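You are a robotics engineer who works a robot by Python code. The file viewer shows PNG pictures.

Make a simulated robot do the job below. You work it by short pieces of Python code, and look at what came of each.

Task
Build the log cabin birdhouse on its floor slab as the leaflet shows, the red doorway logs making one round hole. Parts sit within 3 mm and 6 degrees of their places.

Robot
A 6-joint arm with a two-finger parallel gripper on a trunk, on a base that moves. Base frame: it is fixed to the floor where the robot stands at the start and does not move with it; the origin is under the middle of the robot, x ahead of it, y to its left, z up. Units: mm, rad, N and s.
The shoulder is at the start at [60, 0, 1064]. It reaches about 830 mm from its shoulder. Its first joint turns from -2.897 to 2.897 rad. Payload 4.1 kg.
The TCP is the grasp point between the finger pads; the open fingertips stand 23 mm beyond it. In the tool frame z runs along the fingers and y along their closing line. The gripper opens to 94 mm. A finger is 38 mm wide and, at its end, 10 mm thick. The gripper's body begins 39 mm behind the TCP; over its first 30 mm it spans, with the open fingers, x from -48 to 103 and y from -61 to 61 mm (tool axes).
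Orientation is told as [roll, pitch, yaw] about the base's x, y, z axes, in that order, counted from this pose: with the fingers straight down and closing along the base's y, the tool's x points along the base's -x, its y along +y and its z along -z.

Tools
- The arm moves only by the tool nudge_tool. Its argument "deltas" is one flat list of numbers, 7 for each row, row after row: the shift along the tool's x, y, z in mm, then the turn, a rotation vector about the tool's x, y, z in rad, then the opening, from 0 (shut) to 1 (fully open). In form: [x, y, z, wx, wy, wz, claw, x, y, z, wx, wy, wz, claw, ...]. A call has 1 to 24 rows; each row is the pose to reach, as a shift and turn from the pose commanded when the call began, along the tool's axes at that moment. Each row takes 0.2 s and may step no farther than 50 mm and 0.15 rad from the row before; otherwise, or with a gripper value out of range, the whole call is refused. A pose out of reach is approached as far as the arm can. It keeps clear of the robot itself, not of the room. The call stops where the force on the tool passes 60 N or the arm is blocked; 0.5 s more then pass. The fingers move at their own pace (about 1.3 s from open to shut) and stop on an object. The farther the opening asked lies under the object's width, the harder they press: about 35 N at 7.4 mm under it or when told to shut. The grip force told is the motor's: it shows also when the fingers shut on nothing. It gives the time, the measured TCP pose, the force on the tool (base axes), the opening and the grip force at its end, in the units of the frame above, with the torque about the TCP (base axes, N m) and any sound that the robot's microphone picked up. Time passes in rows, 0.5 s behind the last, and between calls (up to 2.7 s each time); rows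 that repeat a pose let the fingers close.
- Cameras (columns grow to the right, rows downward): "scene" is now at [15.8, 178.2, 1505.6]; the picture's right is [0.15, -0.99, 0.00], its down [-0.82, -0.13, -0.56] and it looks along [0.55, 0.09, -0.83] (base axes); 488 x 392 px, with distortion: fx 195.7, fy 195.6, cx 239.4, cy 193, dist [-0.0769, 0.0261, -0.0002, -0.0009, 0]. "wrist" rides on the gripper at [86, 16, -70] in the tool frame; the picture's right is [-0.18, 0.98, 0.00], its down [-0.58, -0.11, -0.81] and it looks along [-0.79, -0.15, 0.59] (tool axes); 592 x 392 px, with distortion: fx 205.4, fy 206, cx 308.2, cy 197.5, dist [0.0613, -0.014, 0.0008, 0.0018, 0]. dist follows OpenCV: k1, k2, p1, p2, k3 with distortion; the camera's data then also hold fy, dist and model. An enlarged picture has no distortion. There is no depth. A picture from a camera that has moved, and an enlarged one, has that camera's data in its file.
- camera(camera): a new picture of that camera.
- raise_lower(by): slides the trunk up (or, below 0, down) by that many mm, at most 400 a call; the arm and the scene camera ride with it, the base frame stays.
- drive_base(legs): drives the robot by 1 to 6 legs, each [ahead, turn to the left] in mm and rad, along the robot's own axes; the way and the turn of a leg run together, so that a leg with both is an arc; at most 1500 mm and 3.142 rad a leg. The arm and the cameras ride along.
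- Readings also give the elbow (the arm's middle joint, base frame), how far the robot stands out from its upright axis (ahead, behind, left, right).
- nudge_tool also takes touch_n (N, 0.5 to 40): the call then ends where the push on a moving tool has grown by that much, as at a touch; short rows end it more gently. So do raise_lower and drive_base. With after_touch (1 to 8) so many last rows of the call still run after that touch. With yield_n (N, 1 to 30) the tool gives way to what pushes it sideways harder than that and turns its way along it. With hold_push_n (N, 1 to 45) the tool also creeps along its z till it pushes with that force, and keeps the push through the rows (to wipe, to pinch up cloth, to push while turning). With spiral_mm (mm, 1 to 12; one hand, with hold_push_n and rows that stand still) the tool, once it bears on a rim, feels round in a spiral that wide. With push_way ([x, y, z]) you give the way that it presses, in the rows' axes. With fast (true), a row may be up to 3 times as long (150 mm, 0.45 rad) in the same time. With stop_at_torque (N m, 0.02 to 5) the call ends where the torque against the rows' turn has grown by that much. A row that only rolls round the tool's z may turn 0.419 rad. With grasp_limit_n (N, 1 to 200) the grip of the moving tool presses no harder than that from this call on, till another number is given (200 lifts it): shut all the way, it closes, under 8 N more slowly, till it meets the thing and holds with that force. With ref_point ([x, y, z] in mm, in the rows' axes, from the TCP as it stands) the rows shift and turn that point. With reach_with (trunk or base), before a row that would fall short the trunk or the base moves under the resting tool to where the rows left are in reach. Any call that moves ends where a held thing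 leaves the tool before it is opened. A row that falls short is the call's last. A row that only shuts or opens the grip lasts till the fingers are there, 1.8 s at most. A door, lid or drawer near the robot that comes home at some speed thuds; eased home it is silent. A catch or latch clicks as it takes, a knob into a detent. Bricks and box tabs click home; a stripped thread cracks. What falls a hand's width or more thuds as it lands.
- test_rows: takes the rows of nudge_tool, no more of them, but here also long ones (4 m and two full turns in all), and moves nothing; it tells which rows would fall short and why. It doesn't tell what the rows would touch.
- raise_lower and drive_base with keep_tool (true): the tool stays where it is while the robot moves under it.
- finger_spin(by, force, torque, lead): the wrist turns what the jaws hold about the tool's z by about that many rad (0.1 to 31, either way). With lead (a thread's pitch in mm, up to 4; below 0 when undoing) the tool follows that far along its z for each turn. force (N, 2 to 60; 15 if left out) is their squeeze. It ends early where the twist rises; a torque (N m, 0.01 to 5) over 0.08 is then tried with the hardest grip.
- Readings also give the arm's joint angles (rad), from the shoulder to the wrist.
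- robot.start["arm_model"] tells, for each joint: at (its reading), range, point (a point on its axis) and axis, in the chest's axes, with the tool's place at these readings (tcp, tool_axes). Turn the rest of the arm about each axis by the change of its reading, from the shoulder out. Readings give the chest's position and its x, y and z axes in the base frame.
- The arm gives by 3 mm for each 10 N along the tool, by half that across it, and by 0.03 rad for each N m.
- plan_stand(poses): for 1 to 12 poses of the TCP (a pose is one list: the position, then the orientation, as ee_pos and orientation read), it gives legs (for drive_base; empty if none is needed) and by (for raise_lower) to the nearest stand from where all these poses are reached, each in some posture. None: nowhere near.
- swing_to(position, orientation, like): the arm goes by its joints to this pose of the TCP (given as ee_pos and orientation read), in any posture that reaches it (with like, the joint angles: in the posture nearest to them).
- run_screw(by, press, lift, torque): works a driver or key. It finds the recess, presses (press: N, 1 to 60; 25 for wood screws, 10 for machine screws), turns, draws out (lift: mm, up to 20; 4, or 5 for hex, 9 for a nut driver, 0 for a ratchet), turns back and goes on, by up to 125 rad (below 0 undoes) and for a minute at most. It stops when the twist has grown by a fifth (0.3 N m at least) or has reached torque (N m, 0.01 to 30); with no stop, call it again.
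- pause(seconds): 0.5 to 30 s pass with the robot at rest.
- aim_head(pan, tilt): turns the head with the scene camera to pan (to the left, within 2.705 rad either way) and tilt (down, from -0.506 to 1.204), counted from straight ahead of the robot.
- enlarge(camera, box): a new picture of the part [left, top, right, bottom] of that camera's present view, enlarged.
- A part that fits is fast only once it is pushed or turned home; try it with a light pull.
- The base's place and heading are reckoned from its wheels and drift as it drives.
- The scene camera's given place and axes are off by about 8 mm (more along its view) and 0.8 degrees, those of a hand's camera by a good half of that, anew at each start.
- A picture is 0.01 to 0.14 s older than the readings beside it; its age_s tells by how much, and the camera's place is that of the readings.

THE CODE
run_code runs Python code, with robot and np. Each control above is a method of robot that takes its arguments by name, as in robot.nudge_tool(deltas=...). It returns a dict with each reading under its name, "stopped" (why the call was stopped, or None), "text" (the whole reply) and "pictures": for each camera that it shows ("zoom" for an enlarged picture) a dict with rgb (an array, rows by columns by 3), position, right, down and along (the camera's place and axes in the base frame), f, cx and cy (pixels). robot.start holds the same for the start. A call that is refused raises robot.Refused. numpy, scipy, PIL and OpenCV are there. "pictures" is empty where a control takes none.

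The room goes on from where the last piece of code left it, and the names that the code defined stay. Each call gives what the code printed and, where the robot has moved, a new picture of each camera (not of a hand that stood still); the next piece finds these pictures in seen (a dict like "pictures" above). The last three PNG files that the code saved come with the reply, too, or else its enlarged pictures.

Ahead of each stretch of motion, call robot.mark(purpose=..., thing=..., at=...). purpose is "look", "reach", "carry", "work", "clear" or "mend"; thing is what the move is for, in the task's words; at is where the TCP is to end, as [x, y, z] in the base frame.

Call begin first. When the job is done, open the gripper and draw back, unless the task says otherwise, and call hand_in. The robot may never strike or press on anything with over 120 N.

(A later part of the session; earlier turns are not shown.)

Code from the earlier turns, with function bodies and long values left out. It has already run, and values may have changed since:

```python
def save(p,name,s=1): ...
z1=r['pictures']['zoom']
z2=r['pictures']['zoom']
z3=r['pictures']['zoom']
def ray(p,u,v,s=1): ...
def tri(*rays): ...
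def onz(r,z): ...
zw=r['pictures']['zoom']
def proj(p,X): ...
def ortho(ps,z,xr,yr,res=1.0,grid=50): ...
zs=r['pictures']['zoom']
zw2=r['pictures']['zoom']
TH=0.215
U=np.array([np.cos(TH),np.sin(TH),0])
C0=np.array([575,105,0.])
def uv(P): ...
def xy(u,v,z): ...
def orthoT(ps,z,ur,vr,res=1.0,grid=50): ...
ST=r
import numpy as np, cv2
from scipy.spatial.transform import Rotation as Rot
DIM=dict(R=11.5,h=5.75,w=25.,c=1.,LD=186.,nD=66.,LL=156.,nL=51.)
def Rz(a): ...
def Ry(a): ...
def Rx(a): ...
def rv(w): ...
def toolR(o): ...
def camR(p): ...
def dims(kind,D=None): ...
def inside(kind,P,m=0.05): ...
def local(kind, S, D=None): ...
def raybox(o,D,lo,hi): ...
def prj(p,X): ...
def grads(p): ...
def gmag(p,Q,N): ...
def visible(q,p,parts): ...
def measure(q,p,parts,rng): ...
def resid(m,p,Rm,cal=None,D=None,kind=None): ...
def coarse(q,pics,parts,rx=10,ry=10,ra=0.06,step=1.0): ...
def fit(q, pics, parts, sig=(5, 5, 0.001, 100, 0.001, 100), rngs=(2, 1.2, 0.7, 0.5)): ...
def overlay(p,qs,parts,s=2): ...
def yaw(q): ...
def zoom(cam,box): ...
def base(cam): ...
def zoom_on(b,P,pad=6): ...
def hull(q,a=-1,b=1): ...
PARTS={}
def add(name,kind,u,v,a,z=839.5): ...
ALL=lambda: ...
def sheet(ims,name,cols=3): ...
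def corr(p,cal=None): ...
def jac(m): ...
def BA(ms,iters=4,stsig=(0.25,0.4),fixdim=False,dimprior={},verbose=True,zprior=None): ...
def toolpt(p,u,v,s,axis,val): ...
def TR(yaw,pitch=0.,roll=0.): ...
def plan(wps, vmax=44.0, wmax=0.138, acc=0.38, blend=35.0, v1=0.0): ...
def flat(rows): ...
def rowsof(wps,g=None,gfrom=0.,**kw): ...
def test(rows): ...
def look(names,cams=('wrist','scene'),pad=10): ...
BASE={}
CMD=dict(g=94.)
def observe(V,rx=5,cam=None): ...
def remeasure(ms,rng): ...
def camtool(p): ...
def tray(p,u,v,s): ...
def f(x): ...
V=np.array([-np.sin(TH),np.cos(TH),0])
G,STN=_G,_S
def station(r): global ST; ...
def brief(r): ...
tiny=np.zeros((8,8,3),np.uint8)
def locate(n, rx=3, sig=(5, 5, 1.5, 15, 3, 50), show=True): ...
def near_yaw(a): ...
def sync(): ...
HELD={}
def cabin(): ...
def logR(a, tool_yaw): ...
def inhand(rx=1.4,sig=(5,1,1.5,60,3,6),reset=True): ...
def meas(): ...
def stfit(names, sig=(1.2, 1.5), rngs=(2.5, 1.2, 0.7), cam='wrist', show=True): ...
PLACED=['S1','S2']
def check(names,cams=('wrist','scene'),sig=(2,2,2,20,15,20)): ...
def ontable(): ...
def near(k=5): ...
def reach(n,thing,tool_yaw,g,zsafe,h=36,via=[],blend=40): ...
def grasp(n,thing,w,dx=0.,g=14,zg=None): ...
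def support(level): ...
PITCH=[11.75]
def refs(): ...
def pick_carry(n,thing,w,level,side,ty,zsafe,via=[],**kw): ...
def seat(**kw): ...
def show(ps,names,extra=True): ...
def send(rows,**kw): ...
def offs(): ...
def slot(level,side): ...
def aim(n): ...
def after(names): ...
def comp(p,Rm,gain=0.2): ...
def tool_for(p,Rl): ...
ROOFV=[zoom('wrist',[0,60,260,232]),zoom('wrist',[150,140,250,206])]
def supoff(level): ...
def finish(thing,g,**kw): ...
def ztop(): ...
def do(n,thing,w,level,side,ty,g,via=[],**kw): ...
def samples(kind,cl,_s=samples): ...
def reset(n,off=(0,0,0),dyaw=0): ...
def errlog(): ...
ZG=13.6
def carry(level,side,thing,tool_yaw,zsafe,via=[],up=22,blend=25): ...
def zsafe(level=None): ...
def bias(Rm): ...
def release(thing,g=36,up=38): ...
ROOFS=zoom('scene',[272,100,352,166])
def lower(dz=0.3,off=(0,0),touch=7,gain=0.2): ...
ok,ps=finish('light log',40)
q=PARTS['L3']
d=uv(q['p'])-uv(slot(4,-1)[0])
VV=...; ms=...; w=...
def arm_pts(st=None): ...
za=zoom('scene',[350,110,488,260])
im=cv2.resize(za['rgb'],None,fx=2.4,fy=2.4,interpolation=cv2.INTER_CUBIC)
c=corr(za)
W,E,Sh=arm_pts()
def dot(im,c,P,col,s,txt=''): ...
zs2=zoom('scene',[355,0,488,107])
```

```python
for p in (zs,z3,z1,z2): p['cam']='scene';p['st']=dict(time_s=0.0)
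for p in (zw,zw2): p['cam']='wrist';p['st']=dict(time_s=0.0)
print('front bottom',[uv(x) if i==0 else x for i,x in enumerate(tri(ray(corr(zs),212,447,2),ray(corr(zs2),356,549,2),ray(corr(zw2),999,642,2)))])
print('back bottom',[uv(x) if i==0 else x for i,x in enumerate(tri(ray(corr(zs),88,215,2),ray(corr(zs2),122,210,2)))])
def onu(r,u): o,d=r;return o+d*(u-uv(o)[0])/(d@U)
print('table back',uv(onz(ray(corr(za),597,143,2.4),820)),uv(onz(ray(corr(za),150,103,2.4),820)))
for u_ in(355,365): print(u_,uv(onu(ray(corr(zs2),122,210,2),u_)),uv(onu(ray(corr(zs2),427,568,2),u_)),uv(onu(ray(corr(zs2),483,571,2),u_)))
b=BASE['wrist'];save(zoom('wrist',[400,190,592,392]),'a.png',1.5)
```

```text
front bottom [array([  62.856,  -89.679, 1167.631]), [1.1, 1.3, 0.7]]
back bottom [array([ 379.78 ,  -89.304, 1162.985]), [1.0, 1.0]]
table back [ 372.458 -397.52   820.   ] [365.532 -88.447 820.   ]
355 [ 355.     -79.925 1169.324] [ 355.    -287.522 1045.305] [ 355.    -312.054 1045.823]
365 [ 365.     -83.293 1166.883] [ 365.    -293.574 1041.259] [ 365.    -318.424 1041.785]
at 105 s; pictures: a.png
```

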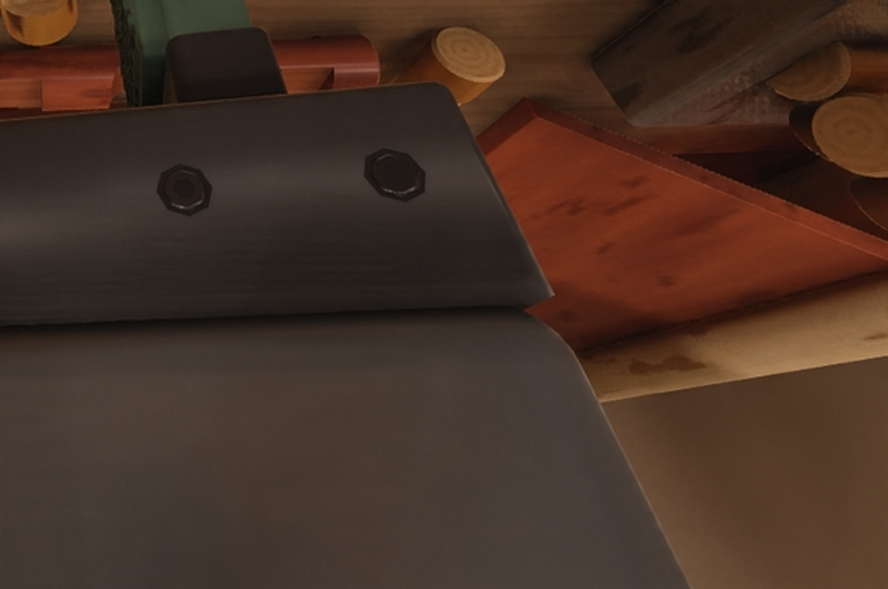

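```python
def ik_arm(p,Rm,Sh=None):
    if Sh is None: Sh=arm_pts()[2]
    W=p-177*Rm[:,2];d=W-Sh;r=np.hypot(*d[:2]);D=np.linalg.norm(d);h=np.r_[d[:2]/r,0];Z=np.array([0,0,1.])
    al=np.arccos(np.clip((314.4**2+D*D-338.8**2)/(2*314.4*D),-1,1));el=np.arctan2(d[2],r)+al
    E=Sh+314.4*(np.cos(el)*h+np.sin(el)*Z);f=(W-E)/np.linalg.norm(W-E);n=np.cross(f,np.cross(Z,h));n*=np.sign(n[2])
    return W,E,E+36*n,D
def boxd(P,lo,hi): return np.linalg.norm(np.maximum(0,np.maximum(np.array(lo)-P,P-np.array(hi))),axis=-1)
def uvs(P): d=np.atleast_2d(P)-C0;return np.stack([d@U,d@V,d[:,2]],1)
def clearance(rows,Sh=None,show=True):
    out=[]
    for p,Rm,*_ in rows:
        W,E,E2,D=ik_arm(p,Rm,Sh);t=np.linspace(0,1,14)[:,None]
        P=np.r_[W+(E2-W)*t,[W,E],[p+Rm@x for x in([86,16,-72],[0,0,-100],[0,25,-65],[0,-25,-65],[-25,0,-85])]];rad=np.r_[40+10*t[:,0],50,75,28,50,32,32,32]
        Q=uvs(P);sh=(boxd(Q,[62,-1500,1163],[400,-89,1225])-rad).min();wall=(372-Q[:,0]-rad).min()
        # worst-case bracket: wedge from the wall at z 1035 up to the shelf at u 130
        br=np.array([[u,-310,1165-(u-130)*130/242] for u in np.linspace(130,372,20)]);bk=(np.linalg.norm(Q[:,None]-br[None],axis=2).min(1)-rad-15).min()
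        lf=np.where((Q[:,1]>118-rad)&(Q[:,2]<1090+rad),(158-(Q[:,1]-123)*.045+.56*(Q[:,2]-824)-Q[:,0])*.873-rad,999).min()
        out.append((sh,wall,bk,lf,D))
    o=np.array(out)
    if show: print('clear shelf %.0f wall %.0f bracket %.0f leaflet %.0f  reach %.0f..%.0f'%(*o[:,:4].min(0),o[:,4].min(),o[:,4].max()))
    return o
_send=send
def send(rows,force=False,**kw):
    o=clearance(rows,show=False)
    if o[:,:4].min()<25 or o[:,4].max()>635: clearance(rows)
    assert force or (o[:,:4].min()>5 and o[:,4].max()<648),'too tight; nothing moved'
    return _send(rows,**kw)
print(ik_arm(*meas())[1],ST['elbow'])
def slot(level,side):
    c,a=cabin();p=c+[0,0,0.4+level*PITCH[0]]
    if level%2: return p+Rz(a)@[0,side*DIM['nL'],0],a
    return p+Rz(a)@[side*DIM['nD'],0,0],a+np.pi/2
for n in PLACED[2:]:
    q=PARTS[n];d=uv(q['p'])-uv(slot(*q['slot'])[0]);q['p'][2]-=d[2];q['p']+=U*d[2]*0.5
def finish(thing,g,**kw):
    l=HELD['slot'][0];n=HELD['n'];o=supoff(l);r,d,ps=seat(off=o,**kw);q=PARTS[n]
    if abs(d[2])<2.2 and abs(q['R'][2,0])<0.02 and np.abs(r['contact_force']).max()<12:
        release(thing,g=g);VV=after(PLACED[-4:]);return True,VV[n]
    print('NOT RELEASED');return False,ps
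check.__defaults__=(('wrist','scene'),(0.6,0.6,0.25,8,3,4))
ok,ps=do('L4','light log',w,4,1,TH+np.pi/2,36,via=[(xy(-5,-70,zsafe(4)+2),TR(TH+1.2),50)])
if ok: r=reach('D5','dark log',TH,36,zsafe()-3,h=38,via=[(xy(25,160,zsafe()),TR(TH+1.0),60)]);w,ms=aim('D5');errlog()
show(ps[-1:]+[m['p'] for m in ms[:1]],['L4','D5'],False)
```

```text
[ 347.724  -46.142 1188.533] [350.6, -45.7, 1190.2]
t 107.9 uvz [ -20.7 -308.6  846.8] rpy [0.002 0.004 0.352] err [ 2.8 -0.6  0.9] [0. 5. 1.] raw-cam [-0.7 -1.3  0.3] F [-0.6, -1.1, 0.5] grip 22.1 20.7 chest 914.3 stop None
  >> mean force: [0.14, -0.1, 0.15]
in hand [ 1.58 -0.13 14.18] [-31.   1.   3.] (115, 115, 0.06)
clear shelf 20 wall 251 bracket 93 leaflet 999  reach 435..506
t 111.7 uvz [ 64.8  10.4 934.7] rpy [-0.002  0.002  1.804] err [ 1.7 -1.6  0. ] [-2. -2. -0.] raw-cam [-2.   2.6  0.8] F [0.5, -0.1, 0.4] grip 22.1 20.5 chest 914.3 stop None
stop fit wrist [ 1.9  1.4  1.1 -1.7 -0.5 -0.9] 393 0.13 0.25
in hand [ 1.52  0.04 14.25] [-28.  -0.  -1.] (123, 135, 0.09)
log - place: u,v,z [-0.72  1.69 22.57] yaw 3.5 pitch -0.2 roll 25 | true err [-0.2  0.2  0.6] [-0. -3. -0.]
t 113.5 uvz [ 64.8  11.4 912.6] rpy [-0.003  0.001  1.802] err [ 1.3 -0.3 -0.3] [-0. -3.  2.] raw-cam [-0.2 -0.3  0.9] F [0.2, -0.2, 0.1] grip 22.1 20.7 chest 914.3 stop None
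stop fit wrist [ 1.2  0.7 -0.9 -1.5 -1.1 -0.1] 424 0.13 0.28
in hand [ 1.47 -0.08 14.33] [-22.  -1.   0.] (129, 138, 0.07)
log - place: u,v,z [-0.33  0.63  0.97] yaw -0.6 pitch 1.5 roll 18 | true err [ 0.  -0.5  0.9] [ 1. -4.  1.]
t 115.3 uvz [ 64.7  11.9 951.3] rpy [-0.003  0.001  1.801] err [1.1 0.2 0.4] [ 0. -4.  0.] raw-cam [-0.8 -0.3  0.9] F [-0.3, 0.3, 0.5] grip 36.2 0.1 chest 914.3 stop None
stop fit wrist [ 1.6  0.4 -0.  -0.1  0.3 -0.2] 123 0.09 0.39
stop fit scene [-0.1  0.3  0.2  0.4  0.2 -0.1] 921 0.11 0.29
D2 (3, 1) off [-0.4  0.2 -0.3] yaw 6 pitch 0 roll 13 (259, 269, 0.12)
D3 (3, -1) off [-0.4  0.3  0.3] yaw 8 pitch -1 roll -5 (187, 195, 0.12)
L3 (4, -1) off [-0.6 -0.  -0.3] yaw 4 pitch -2 roll 2 (365, 386, 0.1)
L4 (4, 1) off [-0.4  1.2  0.1] yaw -1 pitch -4 roll 4 (353, 371, 0.11)
t 118.7 uvz [ -6.2 388.7 882.4] rpy [-0.004  0.004  0.296] err [ 0.7 -0.3 -0.9] [-5.  3.  4.] raw-cam [-0.1  0.5  0.8] F [-1.0, -1.2, 0.2] grip 36.2 0.0 chest 914.3 stop None
stop fit wrist [-0.1 -0.2 -0.9 -0.  -0.3  0.1] 660 0.12 0.3
D5 seen at [ -7.2 389.3 832.3] shift [-0.3  0.1  0.5] dyaw -1 roll 11 (203, 210, 0.07)
true err [-0.2 -0.5 -0.6] [-5.  3.  4.]
at 119 s; pictures: scene, wrist, a.png
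```

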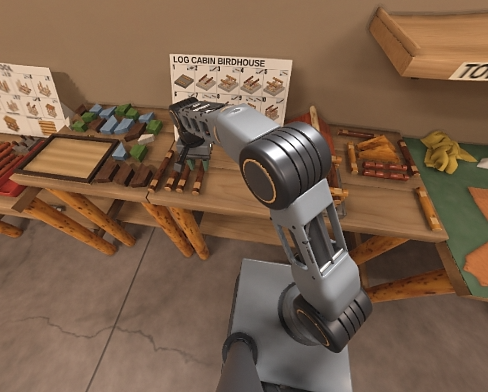

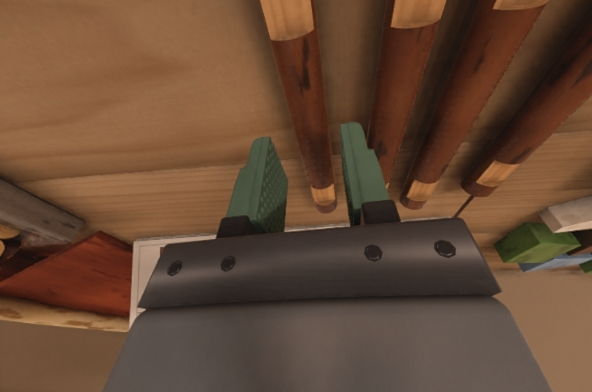

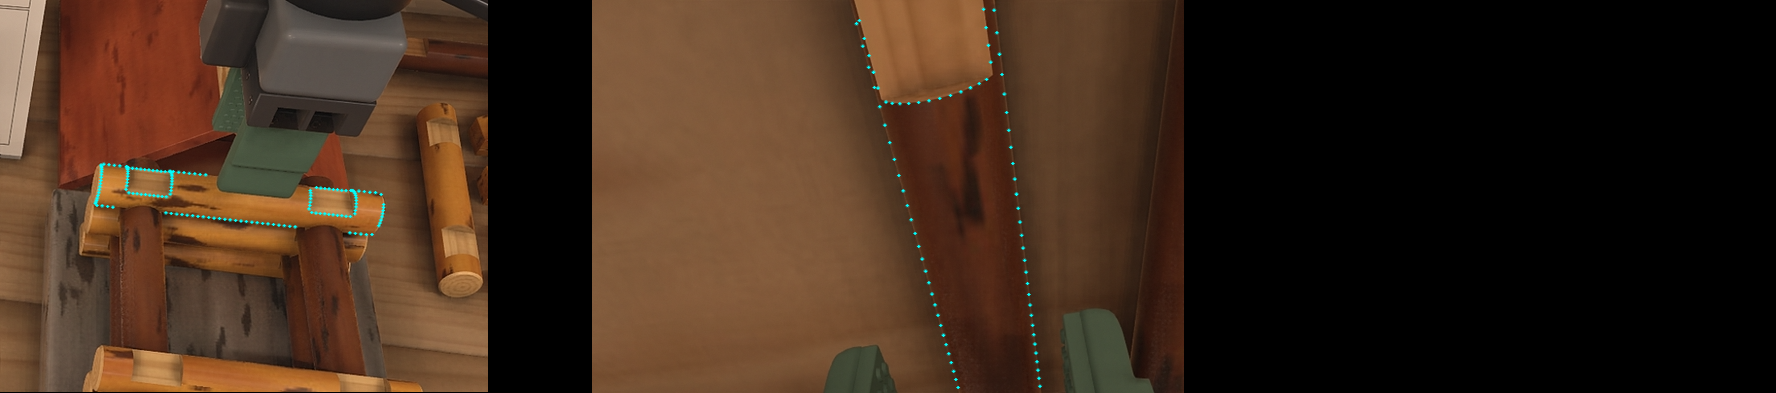

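```python
ok,ps=do('D5','dark log',w,5,1,TH,31)
if ok: r=reach('D6','dark log',TH,30,zsafe()-3,h=38);w,ms=aim('D6');errlog();w2,_=locate('D7',0);print('gap',(w2['p']-w['p'])@V-23.3)
show(ps[-1:]+[m['p'] for m in ms[:1]],['D5','D6'],False)
```

```text
t 121.3 uvz [ -5.9 389.2 844.9] rpy [-0.004  0.004  0.288] err [ 1.5 -0.2 -1.1] [-6.  3. -2.] raw-cam [0.8 0.1 1.1] F [-0.6, 0.6, -0.3] grip 22.3 21.0 chest 914.3 stop None
  >> mean force: [-0.08, -0.03, -0.19]
in hand [ 0.73 -0.04 13.09] [-34.   1.   1.] (87, 87, 0.04)
t 124.6 uvz [ -1.1  58.  947.5] rpy [-0.001  0.001  0.234] err [ 0.2 -0.7  2. ] [-1.  2.  2.] raw-cam [ 0.1  0.6 -1.5] F [0.9, -0.7, -0.5] grip 22.3 20.9 chest 914.3 stop None
stop fit wrist [ 0.  -0.8  1.  -0.6  0.2 -1.5] 650 0.08 0.28
in hand [ 0.68 -0.04 13.08] [-42.   1.   2.] (92, 96, 0.05)
log - place: u,v,z [ 0.21 -0.32 22.78] yaw 2.0 pitch -1.7 roll 41 | true err [ 0.4 -0.7  0.8] [-2.  1.  3.]
t 126.2 uvz [ -1.7  58.6 923.9] rpy [-0.002  0.003  0.234] err [-0.1 -0.6  0.2] [-3.  3.  2.] raw-cam [ 2.3 -0.1 -0.5] F [0.3, -0.5, -1.0] grip 22.3 20.6 chest 914.3 stop None
stop fit wrist [-0.2  0.2 -0.1 -0.7  1.4 -0.1] 720 0.09 0.25
in hand [ 0.44 -0.15 13.46] [-16.  -1.   1.] (86, 87, 0.04)
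log - place: u,v,z [-0.47  0.1   0.28] yaw 3.7 pitch -0.6 roll 15 | true err [-0.2 -0.6  0.5] [-2.  2.  3.]
t 128.1 uvz [ -1.2  60.8 959.7] rpy [-0.002  0.002  0.234] err [-0.   1.7 -2. ] [-3.  2.  2.] raw-cam [-0.1 -0.8  1.3] F [0.0, -0.6, -0.1] grip 31.1 0.1 chest 914.3 stop None
stop fit wrist [-1.3  0.7 -0.4  0.1 -0.2 -1.2] 575 0.09 0.2
stop fit scene [-0.5  0.5  0.4  0.7  0.5  0. ] 652 0.11 0.3
D3 (3, -1) off [-0.4  0.3  0.3] yaw 8 pitch 3 roll -6 (178, 194, 0.09)
L3 (4, -1) off [ 0.1 -0.2 -0.6] yaw -2 pitch 7 roll 4 (252, 271, 0.12)
L4 (4, 1) off [ 0.1  0.3 -0.5] yaw 2 pitch 0 roll 4 (73, 74, 0.1)
D5 (5, 1) off [ 0.5 -0.3 -1.1] yaw 0 pitch 3 roll -1 (311, 325, 0.14)
t 130.9 uvz [ -4.2 439.  883.7] rpy [-0.001  0.001  0.233] err [ 0.7 -0.6  0.4] [-1.  1.  2.] raw-cam [ 0.4 -0.1  0.6] F [-0.2, -0.4, 0.4] grip 30.0 0.1 chest 914.3 stop None
stop fit wrist [ 0.3 -1.8 -0.6 -0.3  0.6  0.2] 528 0.14 0.29
D6 seen at [ -4.5 439.7 831.5] shift [ 0.3 -0.1 -0.3] dyaw -1 roll -1 (205, 212, 0.08)
true err [-0.9 -0.2 -0.7] [-0.  0.  2.]
D7 seen at [ -5.2 479.5 831.8] shift [0.  0.1 0. ] dyaw -2 roll -3 (87, 87, 0.03)
gap 16.56524401075632
at 131 s; pictures: scene, wrist, a.png
```

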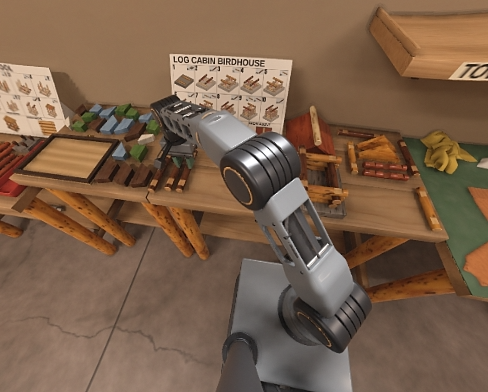

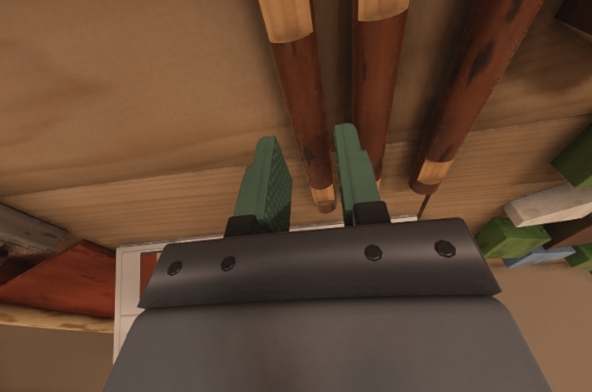

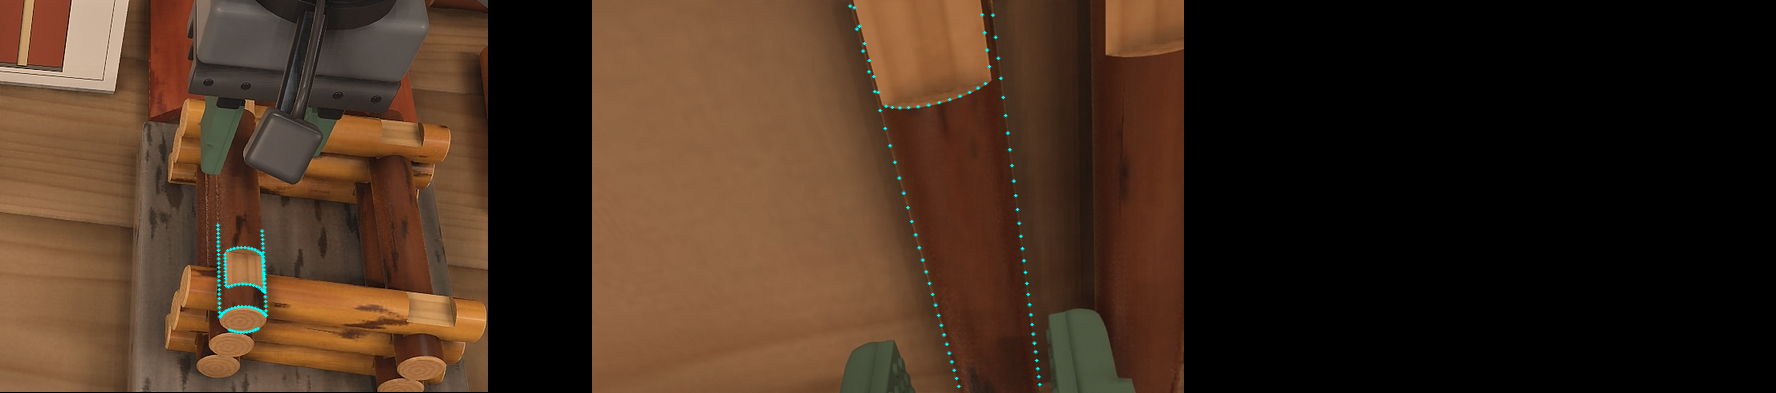

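```python
PITCH[0]=11.8
ok,ps=do('D6','dark log',w,5,-1,TH,36)
if ok: r=reach('L5','light log',TH,36,zsafe()-3,h=38);w,ms=aim('L5');errlog()
stfit(['S1','D7','D8','L6','L1','R1'],cam='scene');VV=check(PLACED[-6:],cams=('scene',))
show(ps[-1:]+[m['p'] for m in ms[:1]],['L5','D6'])
```

```text
t 133.0 uvz [ -3.  440.1 842.8] rpy [-0.001  0.003  0.236] err [ 1.4  0.4 -2.4] [-2.  3.  6.] raw-cam [-0.5  0.7  0.3] F [0.6, 0.2, -0.1] grip 22.0 21.0 chest 914.3 stop None
  >> mean force: [-0.07, 0.2, 0.11]
in hand [ 0.11 -0.29 12.02] [19. -2. -1.] (84, 84, 0.06)
t 137.0 uvz [  2.5 -42.3 943.7] rpy [-0.001  0.001  0.234] err [ 2.8 -0.7  0.2] [-1. -0.  5.] raw-cam [-1.1 -0.4  0.4] F [0.0, 0.0, -0.4] grip 22.0 20.5 chest 914.3 stop None
stop fit wrist [ 0.1 -1.1 -0.6 -0.  -0.9 -1.1] 743 0.1 0.24
in hand [ 0.67  0.32 13.61] [-29.  -7.  -3.] (108, 121, 0.09)
log - place: u,v,z [ 0.77 -0.07 20.03] yaw 5.5 pitch 5.6 roll 27 | true err [ 1.5 -1.1 -0.4] [-2. -0.  4.]
t 138.6 uvz [  1.  -43.  924.5] rpy [-0.001  0.002  0.234] err [ 1.1 -1.3  1.1] [-1. -1.  6.] raw-cam [0.8 0.6 0.4] F [-0.4, -0.3, 5.5] grip 22.0 20.2 chest 914.4 stop None
stop fit wrist [ 0.8  0.1 -0.4 -1.6  0.5 -0.2] 707 0.1 0.31
in hand [ 0.29 -0.09 15.02] [-24.  -1.   2.] (104, 117, 0.09)
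log - place: u,v,z [ 0.75 -0.52  0.55] yaw 1.7 pitch 0.1 roll 22 | true err [ 0.7 -0.7  1.6] [-1. -3.  6.]
t 140.9 uvz [  2.1 -41.1 962.4] rpy [-0.001  0.003  0.234] err [1.8 0.7 1. ] [-1. -0.  6.] raw-cam [-1.9 -1.3  0.3] F [-1.1, -0.1, 0.8] grip 36.4 0.1 chest 914.3 stop None
stop fit wrist [-1.4 -0.5 -1.5 -1.3  2.  -0.3] 561 0.07 0.2
stop fit scene [-0.   0.5  0.4  0.5  0.   0.2] 466 0.11 0.28
L3 (4, -1) off [ 0.1 -0.5 -0. ] yaw 1 pitch 5 roll 5 (142, 155, 0.13)
L4 (4, 1) off [-0.3  0.2  0.7] yaw 3 pitch 0 roll 4 (159, 175, 0.13)
D5 (5, 1) off [-0.4 -0.2  0.9] yaw 1 pitch 1 roll 3 (403, 408, 0.16)
D6 (5, -1) off [ 0.9 -0.7  0.6] yaw 3 pitch 5 roll 3 (310, 310, 0.1)
clear shelf 20 wall 316 bracket 93 leaflet 999  reach 434..536
t 143.4 uvz [ -26.9 -368.4  884.6] rpy [0.003 0.    0.218] err [ 1.1 -1.   1.3] [3. 1. 5.] raw-cam [ 0. -1.  1.] F [0.7, -0.4, 0.1] grip 36.4 0.0 chest 914.3 stop None
stop fit wrist [-0.1  0.6  0.2  0.4  0.6  1.1] 436 0.07 0.16
L5 seen at [ -28.  -367.1  832.1] shift [-0.2  0.1  0.4] dyaw 0 roll 5 (217, 217, 0.06)
true err [ 1.3 -1.3  1.6] [4. 1. 5.]
stop fit scene [-0.2  0.3  0.3  0.4  0.3 -0.2] 871 0.11 0.29
D2 (3, 1) off [-0.7  0.5  0.3] yaw 9 pitch 1 roll 14 (75, 82, 0.11)
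D3 (3, -1) off [-0.4  0.4  0.9] yaw 9 pitch 3 roll -5 (73, 78, 0.21)
L3 (4, -1) off [ 0.4 -0.5 -0. ] yaw 1 pitch 3 roll 5 (117, 131, 0.11)
L4 (4, 1) off [-0.5  0.2  0.7] yaw 1 pitch -2 roll 4 (107, 118, 0.12)
D5 (5, 1) off [-0.3 -0.2  0.9] yaw 1 pitch 0 roll 10 (255, 257, 0.1)
D6 (5, -1) off [ 0.9 -0.6  0.7] yaw 4 pitch 1 roll 1 (219, 220, 0.1)
at 143 s; pictures: scene, wrist, a.png
```

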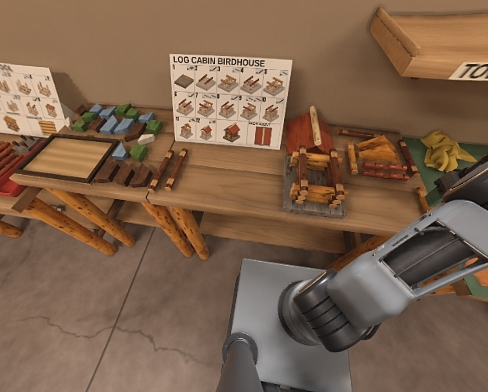

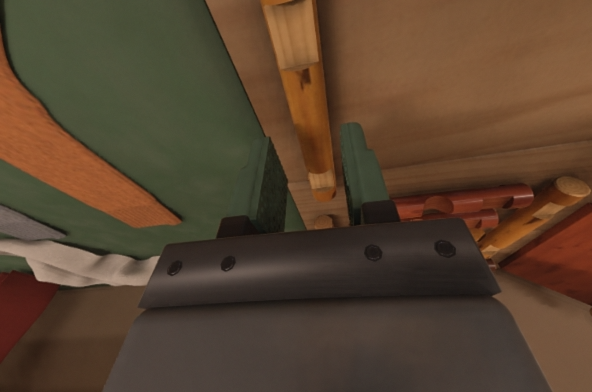

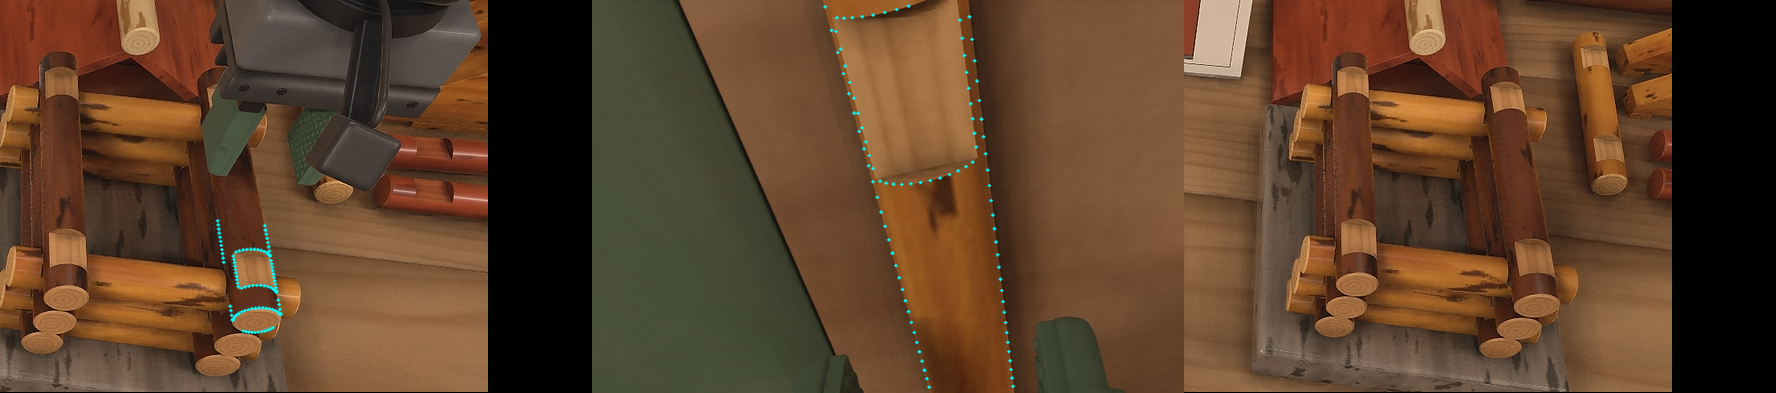

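```python
PITCH[0]=11.9
CMD['R']=Rz(0.004)@CMD['R']
grasp.__defaults__=(0.,18.6,None)
ok,ps=do('L5','light log',w,6,1,TH+np.pi/2,34,via=[(xy(-20,-40,zsafe(6)+2),TR(TH+1.3),45)])
show(ps[-1:],['L5'])
q=PARTS['R1'];Rg=TR(yaw(q));hov=q['p']+[0,0,ZG+38]
wp=[(xy(-15,-50,CMD['p'][2]),Rg,45),(xy(20,-190,945),Rg,50),(hov+[0,0,14],Rg,20),(hov,Rg)]
rows=rowsof(wp,g=32);_=clearance(rows)
```

```text
t 145.6 uvz [ -27.9 -367.6  843.9] rpy [-0.005  0.     0.21 ] err [ 0.8 -0.9 -1.5] [-5. -1. -3.] raw-cam [ 0.3 -0.3  1.6] F [-0.3, -0.6, 0.6] grip 22.3 16.9 chest 914.3 stop None
  >> mean force: [-0.04, -0.06, -0.06]
in hand [ 0.67 -0.18 12.7 ] [-31.   4.   0.] (114, 115, 0.06)
t 149.6 uvz [ 68.4  11.2 956.1] rpy [0.005 0.004 1.8  ] err [ 4.8  0.9 -0.5] [-7.  4. -1.] raw-cam [-1.1 -0.8  0.3] F [0.1, -0.1, -0.7] grip 22.3 17.3 chest 914.3 stop None
stop fit wrist [ 1.3  0.5 -1.2 -0.4  0.5 -0.7] 233 0.11 0.34
in hand [ 0.66 -0.05 12.73] [-27.   4.  -2.] (128, 137, 0.07)
log - place: u,v,z [ 2.87  0.81 22.65] yaw 1.3 pitch -8.2 roll 31 | true err [ 3.5 -0.5  0.7] [-7.  3. -1.]
t 151.3 uvz [ 67.1   8.6 934.6] rpy [0.004 0.003 1.8  ] err [ 4.3 -1.4 -0.2] [-7.  4.  0.] raw-cam [-1.3  2.1  1.3] F [-0.1, 0.5, 0.7] grip 22.3 16.7 chest 914.3 stop None
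stop fit wrist [ 1.2  1.6  0.  -0.8 -0.5 -0.5] 304 0.18 0.53
in hand [ 0.68 -0.08 12.72] [-30.   5.  -1.] (129, 135, 0.09)
log - place: u,v,z [ 2.06 -0.18  1.4 ] yaw -0.8 pitch -6.8 roll 33 | true err [ 2.9 -1.1  1.2] [-6.  3.  0.]
t 153.1 uvz [ 66.4   8.5 972.3] rpy [0.003 0.002 1.8  ] err [ 3.7 -1.7 -0.5] [-6.  3. -0.] raw-cam [-0.3  1.4  0.7] F [-0.3, 0.5, 0.9] grip 34.2 0.1 chest 914.3 stop None
stop fit wrist [ 2.8  0.4  1.8 -0.1  0.3 -0.3] 149 0.09 0.28
stop fit scene [-0.2  0.3  0.3  0.5  0.3 -0.1] 473 0.11 0.26
L4 (4, 1) off [-1.   0.3  0.8] yaw -3 pitch -6 roll 3 (102, 107, 0.15)
D5 (5, 1) off [ 0.9 -0.2 -0.6] yaw 1 pitch 0 roll 1 (348, 359, 0.1)
D6 (5, -1) off [0.6 0.  0.2] yaw 8 pitch 0 roll 5 (228, 235, 0.1)
L5 (6, 1) off [0.3 0.8 0.5] yaw -2 pitch -2 roll 7 (337, 378, 0.11)
clear shelf 7 wall 224 bracket 49 leaflet 999  reach 436..551
at 153 s; pictures: scene, wrist, a.png
```

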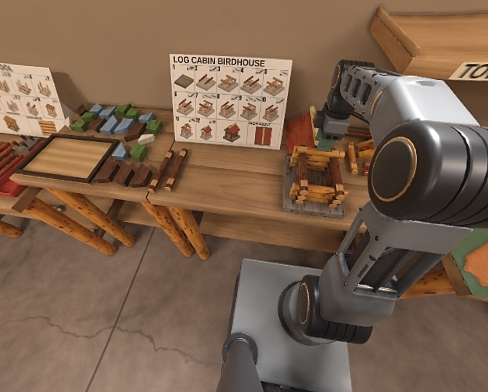

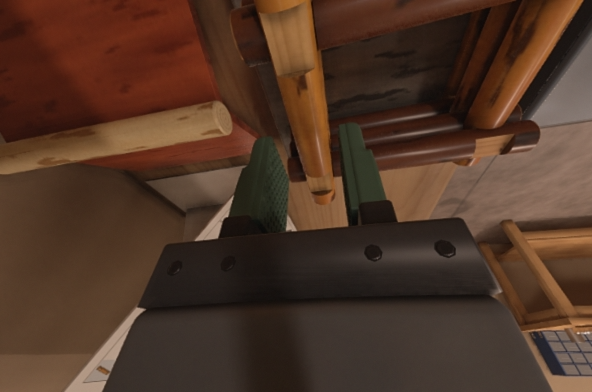

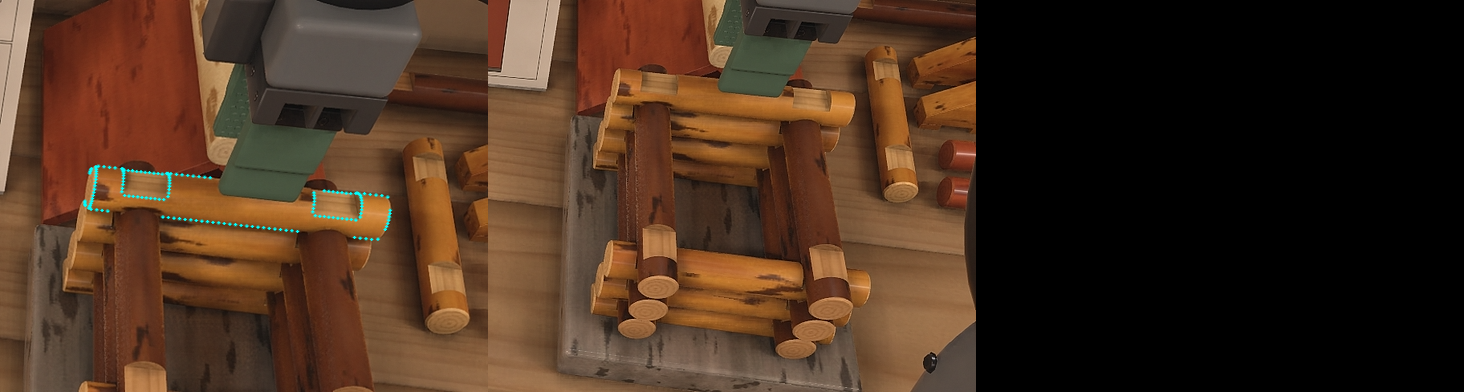

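```python
CMD['p']=CMD['p']+1.6*U
def comp(p,Rm,gain=0.25):
    mp,mR=meas();e=mp-CMD['p']-bias(CMD['R']);ea=Rot.from_matrix(mR@CMD['R'].T).as_rotvec()
    CMD['p']=CMD['p']+0.25*e
    return p-bias(Rm),rv(-0.15*ea)@Rm
print(clearance(rows)[:,0].round(0))
Sh0=arm_pts()[2]
def pose_at(c,yw,pitch=0.,zg=ZG,roll=0.):
    Rm=TR(yw,pitch,roll);return c-zg*Rm[:,2],Rm
cands={'R1':(xy(88,-257,831.7),TH+1.58,0),'R2roll':(xy(131,-265,853),TH,0),'L6':(xy(157,-150,831.7),TH,0),'D9':(xy(197,-372,831.7),TH,-.45),'D10':(xy(297,-205,831.7),TH-1.57,-.45),'G1':(xy(165,-255,880),TH-1.57,-.35),'G2':(xy(215,-255,880),TH-1.57,-.35),'roof':(xy(230,0,902),TH,0),'rooftop':(xy(0,8,1050),TH,0),'front':(xy(-66,8,945),TH+1.57,0)}
for dz,du in((0,0),(-50,0),(-100,0),(-50,60),(0,60)):
    print('trunk',dz,'fwd',du)
    for k,(c,yw,pt_) in cands.items():
        o=clearance([pose_at(c+[0,0,h],yw,pt_) for h in(0,35)],Sh0+[0,0,dz]+du*U,show=False);print('  ',k,'shelf',o[:,0].round(0),'wall',o[:,1].min().round(0),'brk',o[:,2].min().round(0),'D',o[:,4].round(0),end=';')
    print()
save(tiny,'t.png')
```

```text
clear shelf 7 wall 224 bracket 49 leaflet 999  reach 436..551
[44. 33. 28. 22. 16. 11.  7. 12. 25. 31. 38.]
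trunk 0 fwd 0
   R1 shelf [64. 41.] wall 227.0 brk 61.0 D [537. 545.];   R2roll shelf [42. 19.] wall 184.0 brk 23.0 D [582. 591.];   L6 shelf [41. 21.] wall 158.0 brk 115.0 D [558. 566.];   D9 shelf [89. 65.] wall 163.0 brk 69.0 D [618. 624.];   D10 shelf [110.  75.] wall 18.0 brk 111.0 D [683. 688.];   G1 shelf [23.  2.] wall 150.0 brk 64.0 D [585. 595.];   G2 shelf [38. 19.] wall 100.0 brk 58.0 D [631. 640.];   roof shelf [60. 46.] wall 85.0 brk 245.0 D [624. 635.];   rooftop shelf [65. 63.] wall 315.0 brk 274.0 D [492. 516.];   front shelf [113. 111.] wall 381.0 brk 287.0 D [375. 396.];
trunk -50 fwd 0
   R1 shelf [76. 51.] wall 227.0 brk 61.0 D [549. 560.];   R2roll shelf [57. 33.] wall 184.0 brk 23.0 D [595. 606.];   L6 shelf [59. 37.] wall 158.0 brk 115.0 D [570. 580.];   D9 shelf [104.  75.] wall 163.0 brk 69.0 D [627. 636.];   D10 shelf [110.  75.] wall 18.0 brk 111.0 D [691. 699.];   G1 shelf [40. 19.] wall 150.0 brk 64.0 D [600. 612.];   G2 shelf [54. 19.] wall 100.0 brk 58.0 D [645. 656.];   roof shelf [63. 46.] wall 85.0 brk 245.0 D [640. 654.];   rooftop shelf [65. 63.] wall 315.0 brk 274.0 D [526. 552.];   front shelf [113. 111.] wall 381.0 brk 287.0 D [406. 430.];
trunk -100 fwd 0
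   R1 shelf [87. 56.] wall 227.0 brk 61.0 D [565. 579.];   R2roll shelf [69. 34.] wall 184.0 brk 23.0 D [612. 626.];   L6 shelf [76. 54.] wall 158.0 brk 115.0 D [586. 599.];   D9 shelf [110.  75.] wall 163.0 brk 69.0 D [640. 651.];   D10 shelf [110.  75.] wall 18.0 brk 111.0 D [703. 713.];   G1 shelf [54. 19.] wall 150.0 brk 64.0 D [618. 633.];   G2 shelf [54. 19.] wall 100.0 brk 58.0 D [661. 675.];   roof shelf [63. 46.] wall 85.0 brk 245.0 D [660. 675.];   rooftop shelf [65. 63.] wall 315.0 brk 274.0 D [563. 590.];   front shelf [113. 111.] wall 381.0 brk 287.0 D [441. 467.];
trunk -50 fwd 60
   R1 shelf [65. 43.] wall 227.0 brk 61.0 D [500. 512.];   R2roll shelf [41. 19.] wall 184.0 brk 23.0 D [545. 558.];   L6 shelf [41. 22.] wall 158.0 brk 115.0 D [515. 527.];   D9 shelf [81. 61.] wall 163.0 brk 69.0 D [582. 592.];   D10 shelf [83. 75.] wall 18.0 brk 111.0 D [634. 642.];   G1 shelf [23.  2.] wall 150.0 brk 64.0 D [547. 561.];   G2 shelf [25. 10.] wall 100.0 brk 58.0 D [591. 603.];   roof shelf [56. 46.] wall 85.0 brk 245.0 D [585. 599.];   rooftop shelf [65. 63.] wall 315.0 brk 274.0 D [486. 514.];   front shelf [113. 111.] wall 381.0 brk 287.0 D [364. 390.];
trunk 0 fwd 60
   R1 shelf [51. 33.] wall 227.0 brk 61.0 D [487. 496.];   R2roll shelf [25.  6.] wall 184.0 brk 23.0 D [531. 541.];   L6 shelf [22.  6.] wall 158.0 brk 115.0 D [502. 511.];   D9 shelf [64. 45.] wall 163.0 brk 66.0 D [573. 579.];   D10 shelf [50. 39.] wall 18.0 brk 111.0 D [625. 631.];   G1 shelf [  5. -16.] wall 150.0 brk 64.0 D [531. 542.];   G2 shelf [  2. -15.] wall 100.0 brk 58.0 D [576. 586.];   roof shelf [47. 46.] wall 85.0 brk 245.0 D [567. 579.];   rooftop shelf [65. 63.] wall 315.0 brk 274.0 D [449. 475.];   front shelf [113. 111.] wall 381.0 brk 287.0 D [328. 353.];
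at 153 s; pictures: t.png
```

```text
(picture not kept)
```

```python
b=BASE['wrist']
for px in [(464,219),(170,243),(499,291),(139,308),(497,298),(145,312)]: print(px,toolpt(b,*px,1,0,21.7).round(1))
GS=zoom('scene',[350,128,410,176]);save(GS,'a.png',2.5)
GW=PARTS['R2']['w1'];save(PARTS['D9']['w1'],'b.png',2);save(GW,'c.png',2)
```

```text
(464, 219) [ 21.7  50.9 -39. ]
(170, 243) [ 21.7 -45.  -38.2]
(499, 291) [ 21.7  50.  -58. ]
(139, 308) [ 21.7 -45.8 -58.5]
(497, 298) [ 21.7  48.9 -59.4]
(145, 312) [ 21.7 -43.2 -59.7]
at 153 s; pictures: a.png, b.png, c.png
```

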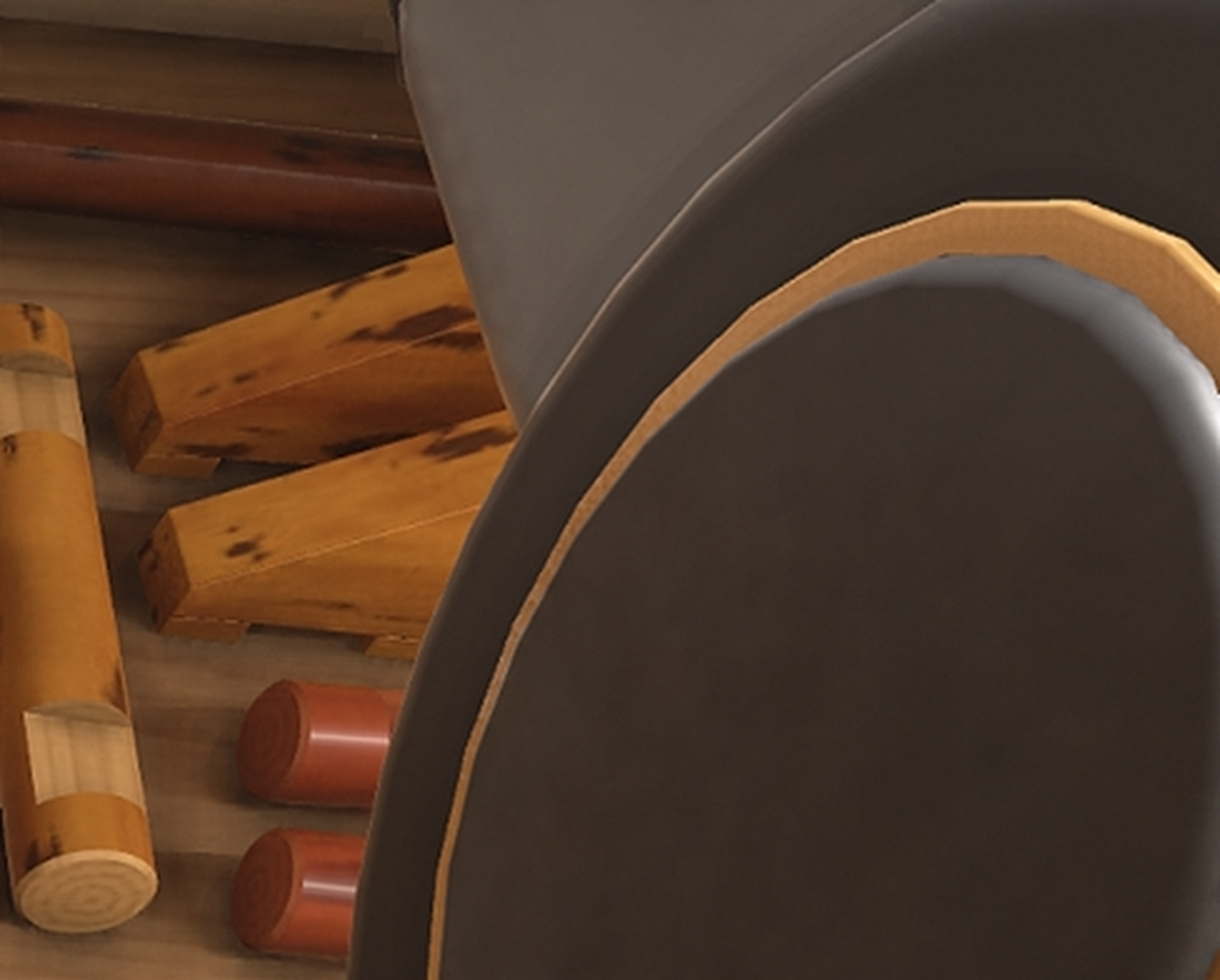

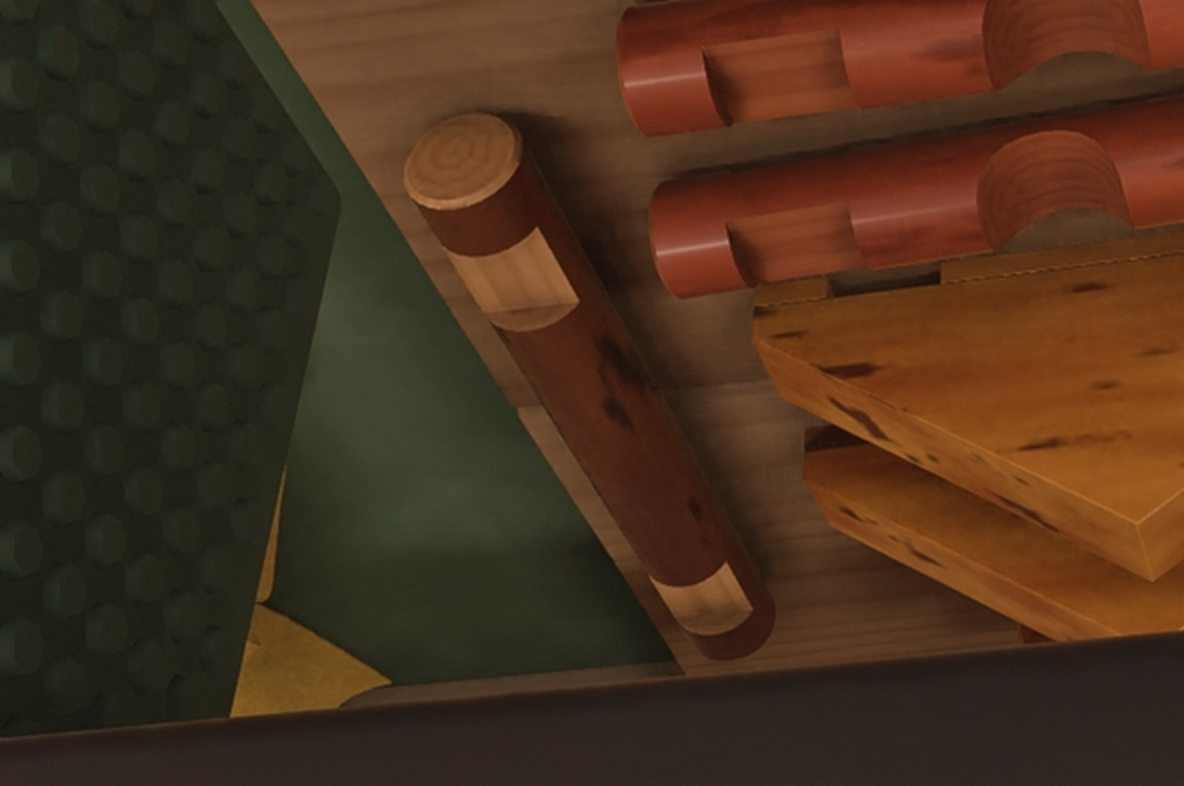

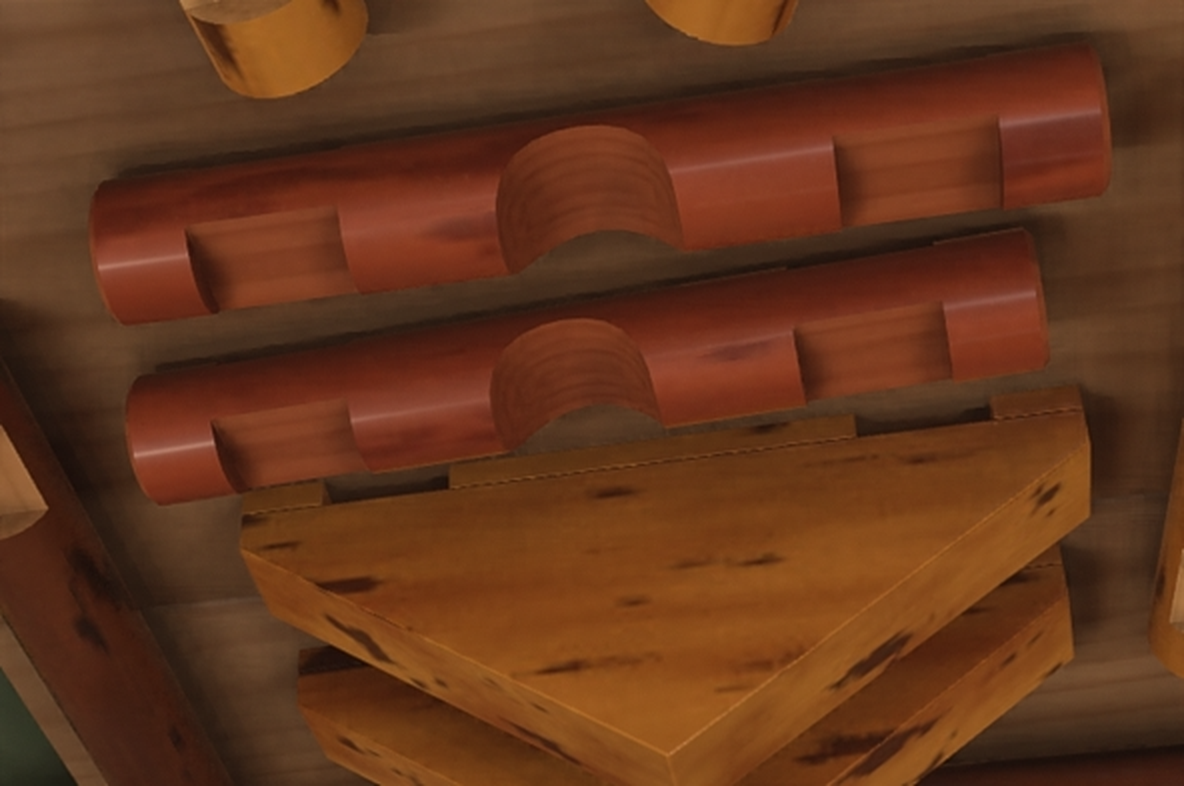

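```python
cg=corr(GW)
A_=onz(ray(cg,243,493,2),G['zt']);B_=onz(ray(cg,1079,385,2),G['zt']);print(uv(A_),uv(B_),np.linalg.norm(A_-B_))
ex=(B_-A_)/np.linalg.norm(B_-A_);nn=np.cross(ex,[0,0,1.]);M_=(A_+B_)/2
def onplane(r,P,n): o,d=r;return o+d*((P-o)@n)/(d@n)
for px in [(241,549),(1088,441),(668,755),(322,481),(451,465),(853,415),(993,397),(326,503),(857,436),(993,419)]:
    X=onplane(ray(cg,*px,2),M_,nn)-M_;print(px,round(X@ex,1),round(X[2],1))
cd=corr(PARTS['D9']['w1']);ap=onplane(ray(cd,1139,523,2),M_,nn);ap2=onz(ray(cd,1153,581,2),ap[2]);print(uv(ap),uv(ap2),np.linalg.norm(ap2-ap))
X=onplane(ray(cg,1088,441,2),M_,nn);print(np.linalg.norm(onz(ray(cg,1090,515,2),X[2])-X))
print('G2 apex',uv(onz(ray(corr(za),519,187,2.4),ap[2])),uv(onz(ray(corr(za),498,161,2.4),ap[2])),'G1',uv(onz(ray(corr(za),539,246,2.4),ap[2])),uv(onz(ray(corr(za),520,218,2.4),ap[2])))
ROOFV+=[zoom('wrist',[0,0,300,200])]
save(ROOFS,'a.png',2.5);save(ROOFV[0],'b.png',2);save(ROOFV[2],'c.png',2)
```

```text
[ 172.883 -336.333  820.109] [ 168.391 -180.094  820.109] 156.30310198524765
(241, 549) -77.8 13.2
(1088, 441) 77.8 12.8
(668, 755) -0.0 67.6
(322, 481) -62.6 -0.4
(451, 465) -37.6 -0.3
(853, 415) 37.6 0.2
(993, 397) 62.8 0.2
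(326, 503) -61.7 4.9
(857, 436) 37.8 5.1
(993, 419) 62.2 5.2
[ 170.627 -257.873  887.691] [ 193.043 -257.551  887.691] 22.417738977781113
22.51429886552319
G2 apex [ 221.759 -266.543  887.691] [ 244.736 -260.034  887.691] G1 [ 169.967 -264.731  887.691] [ 193.075 -260.06   887.691]
at 153 s; pictures: a.png, b.png, c.png
```

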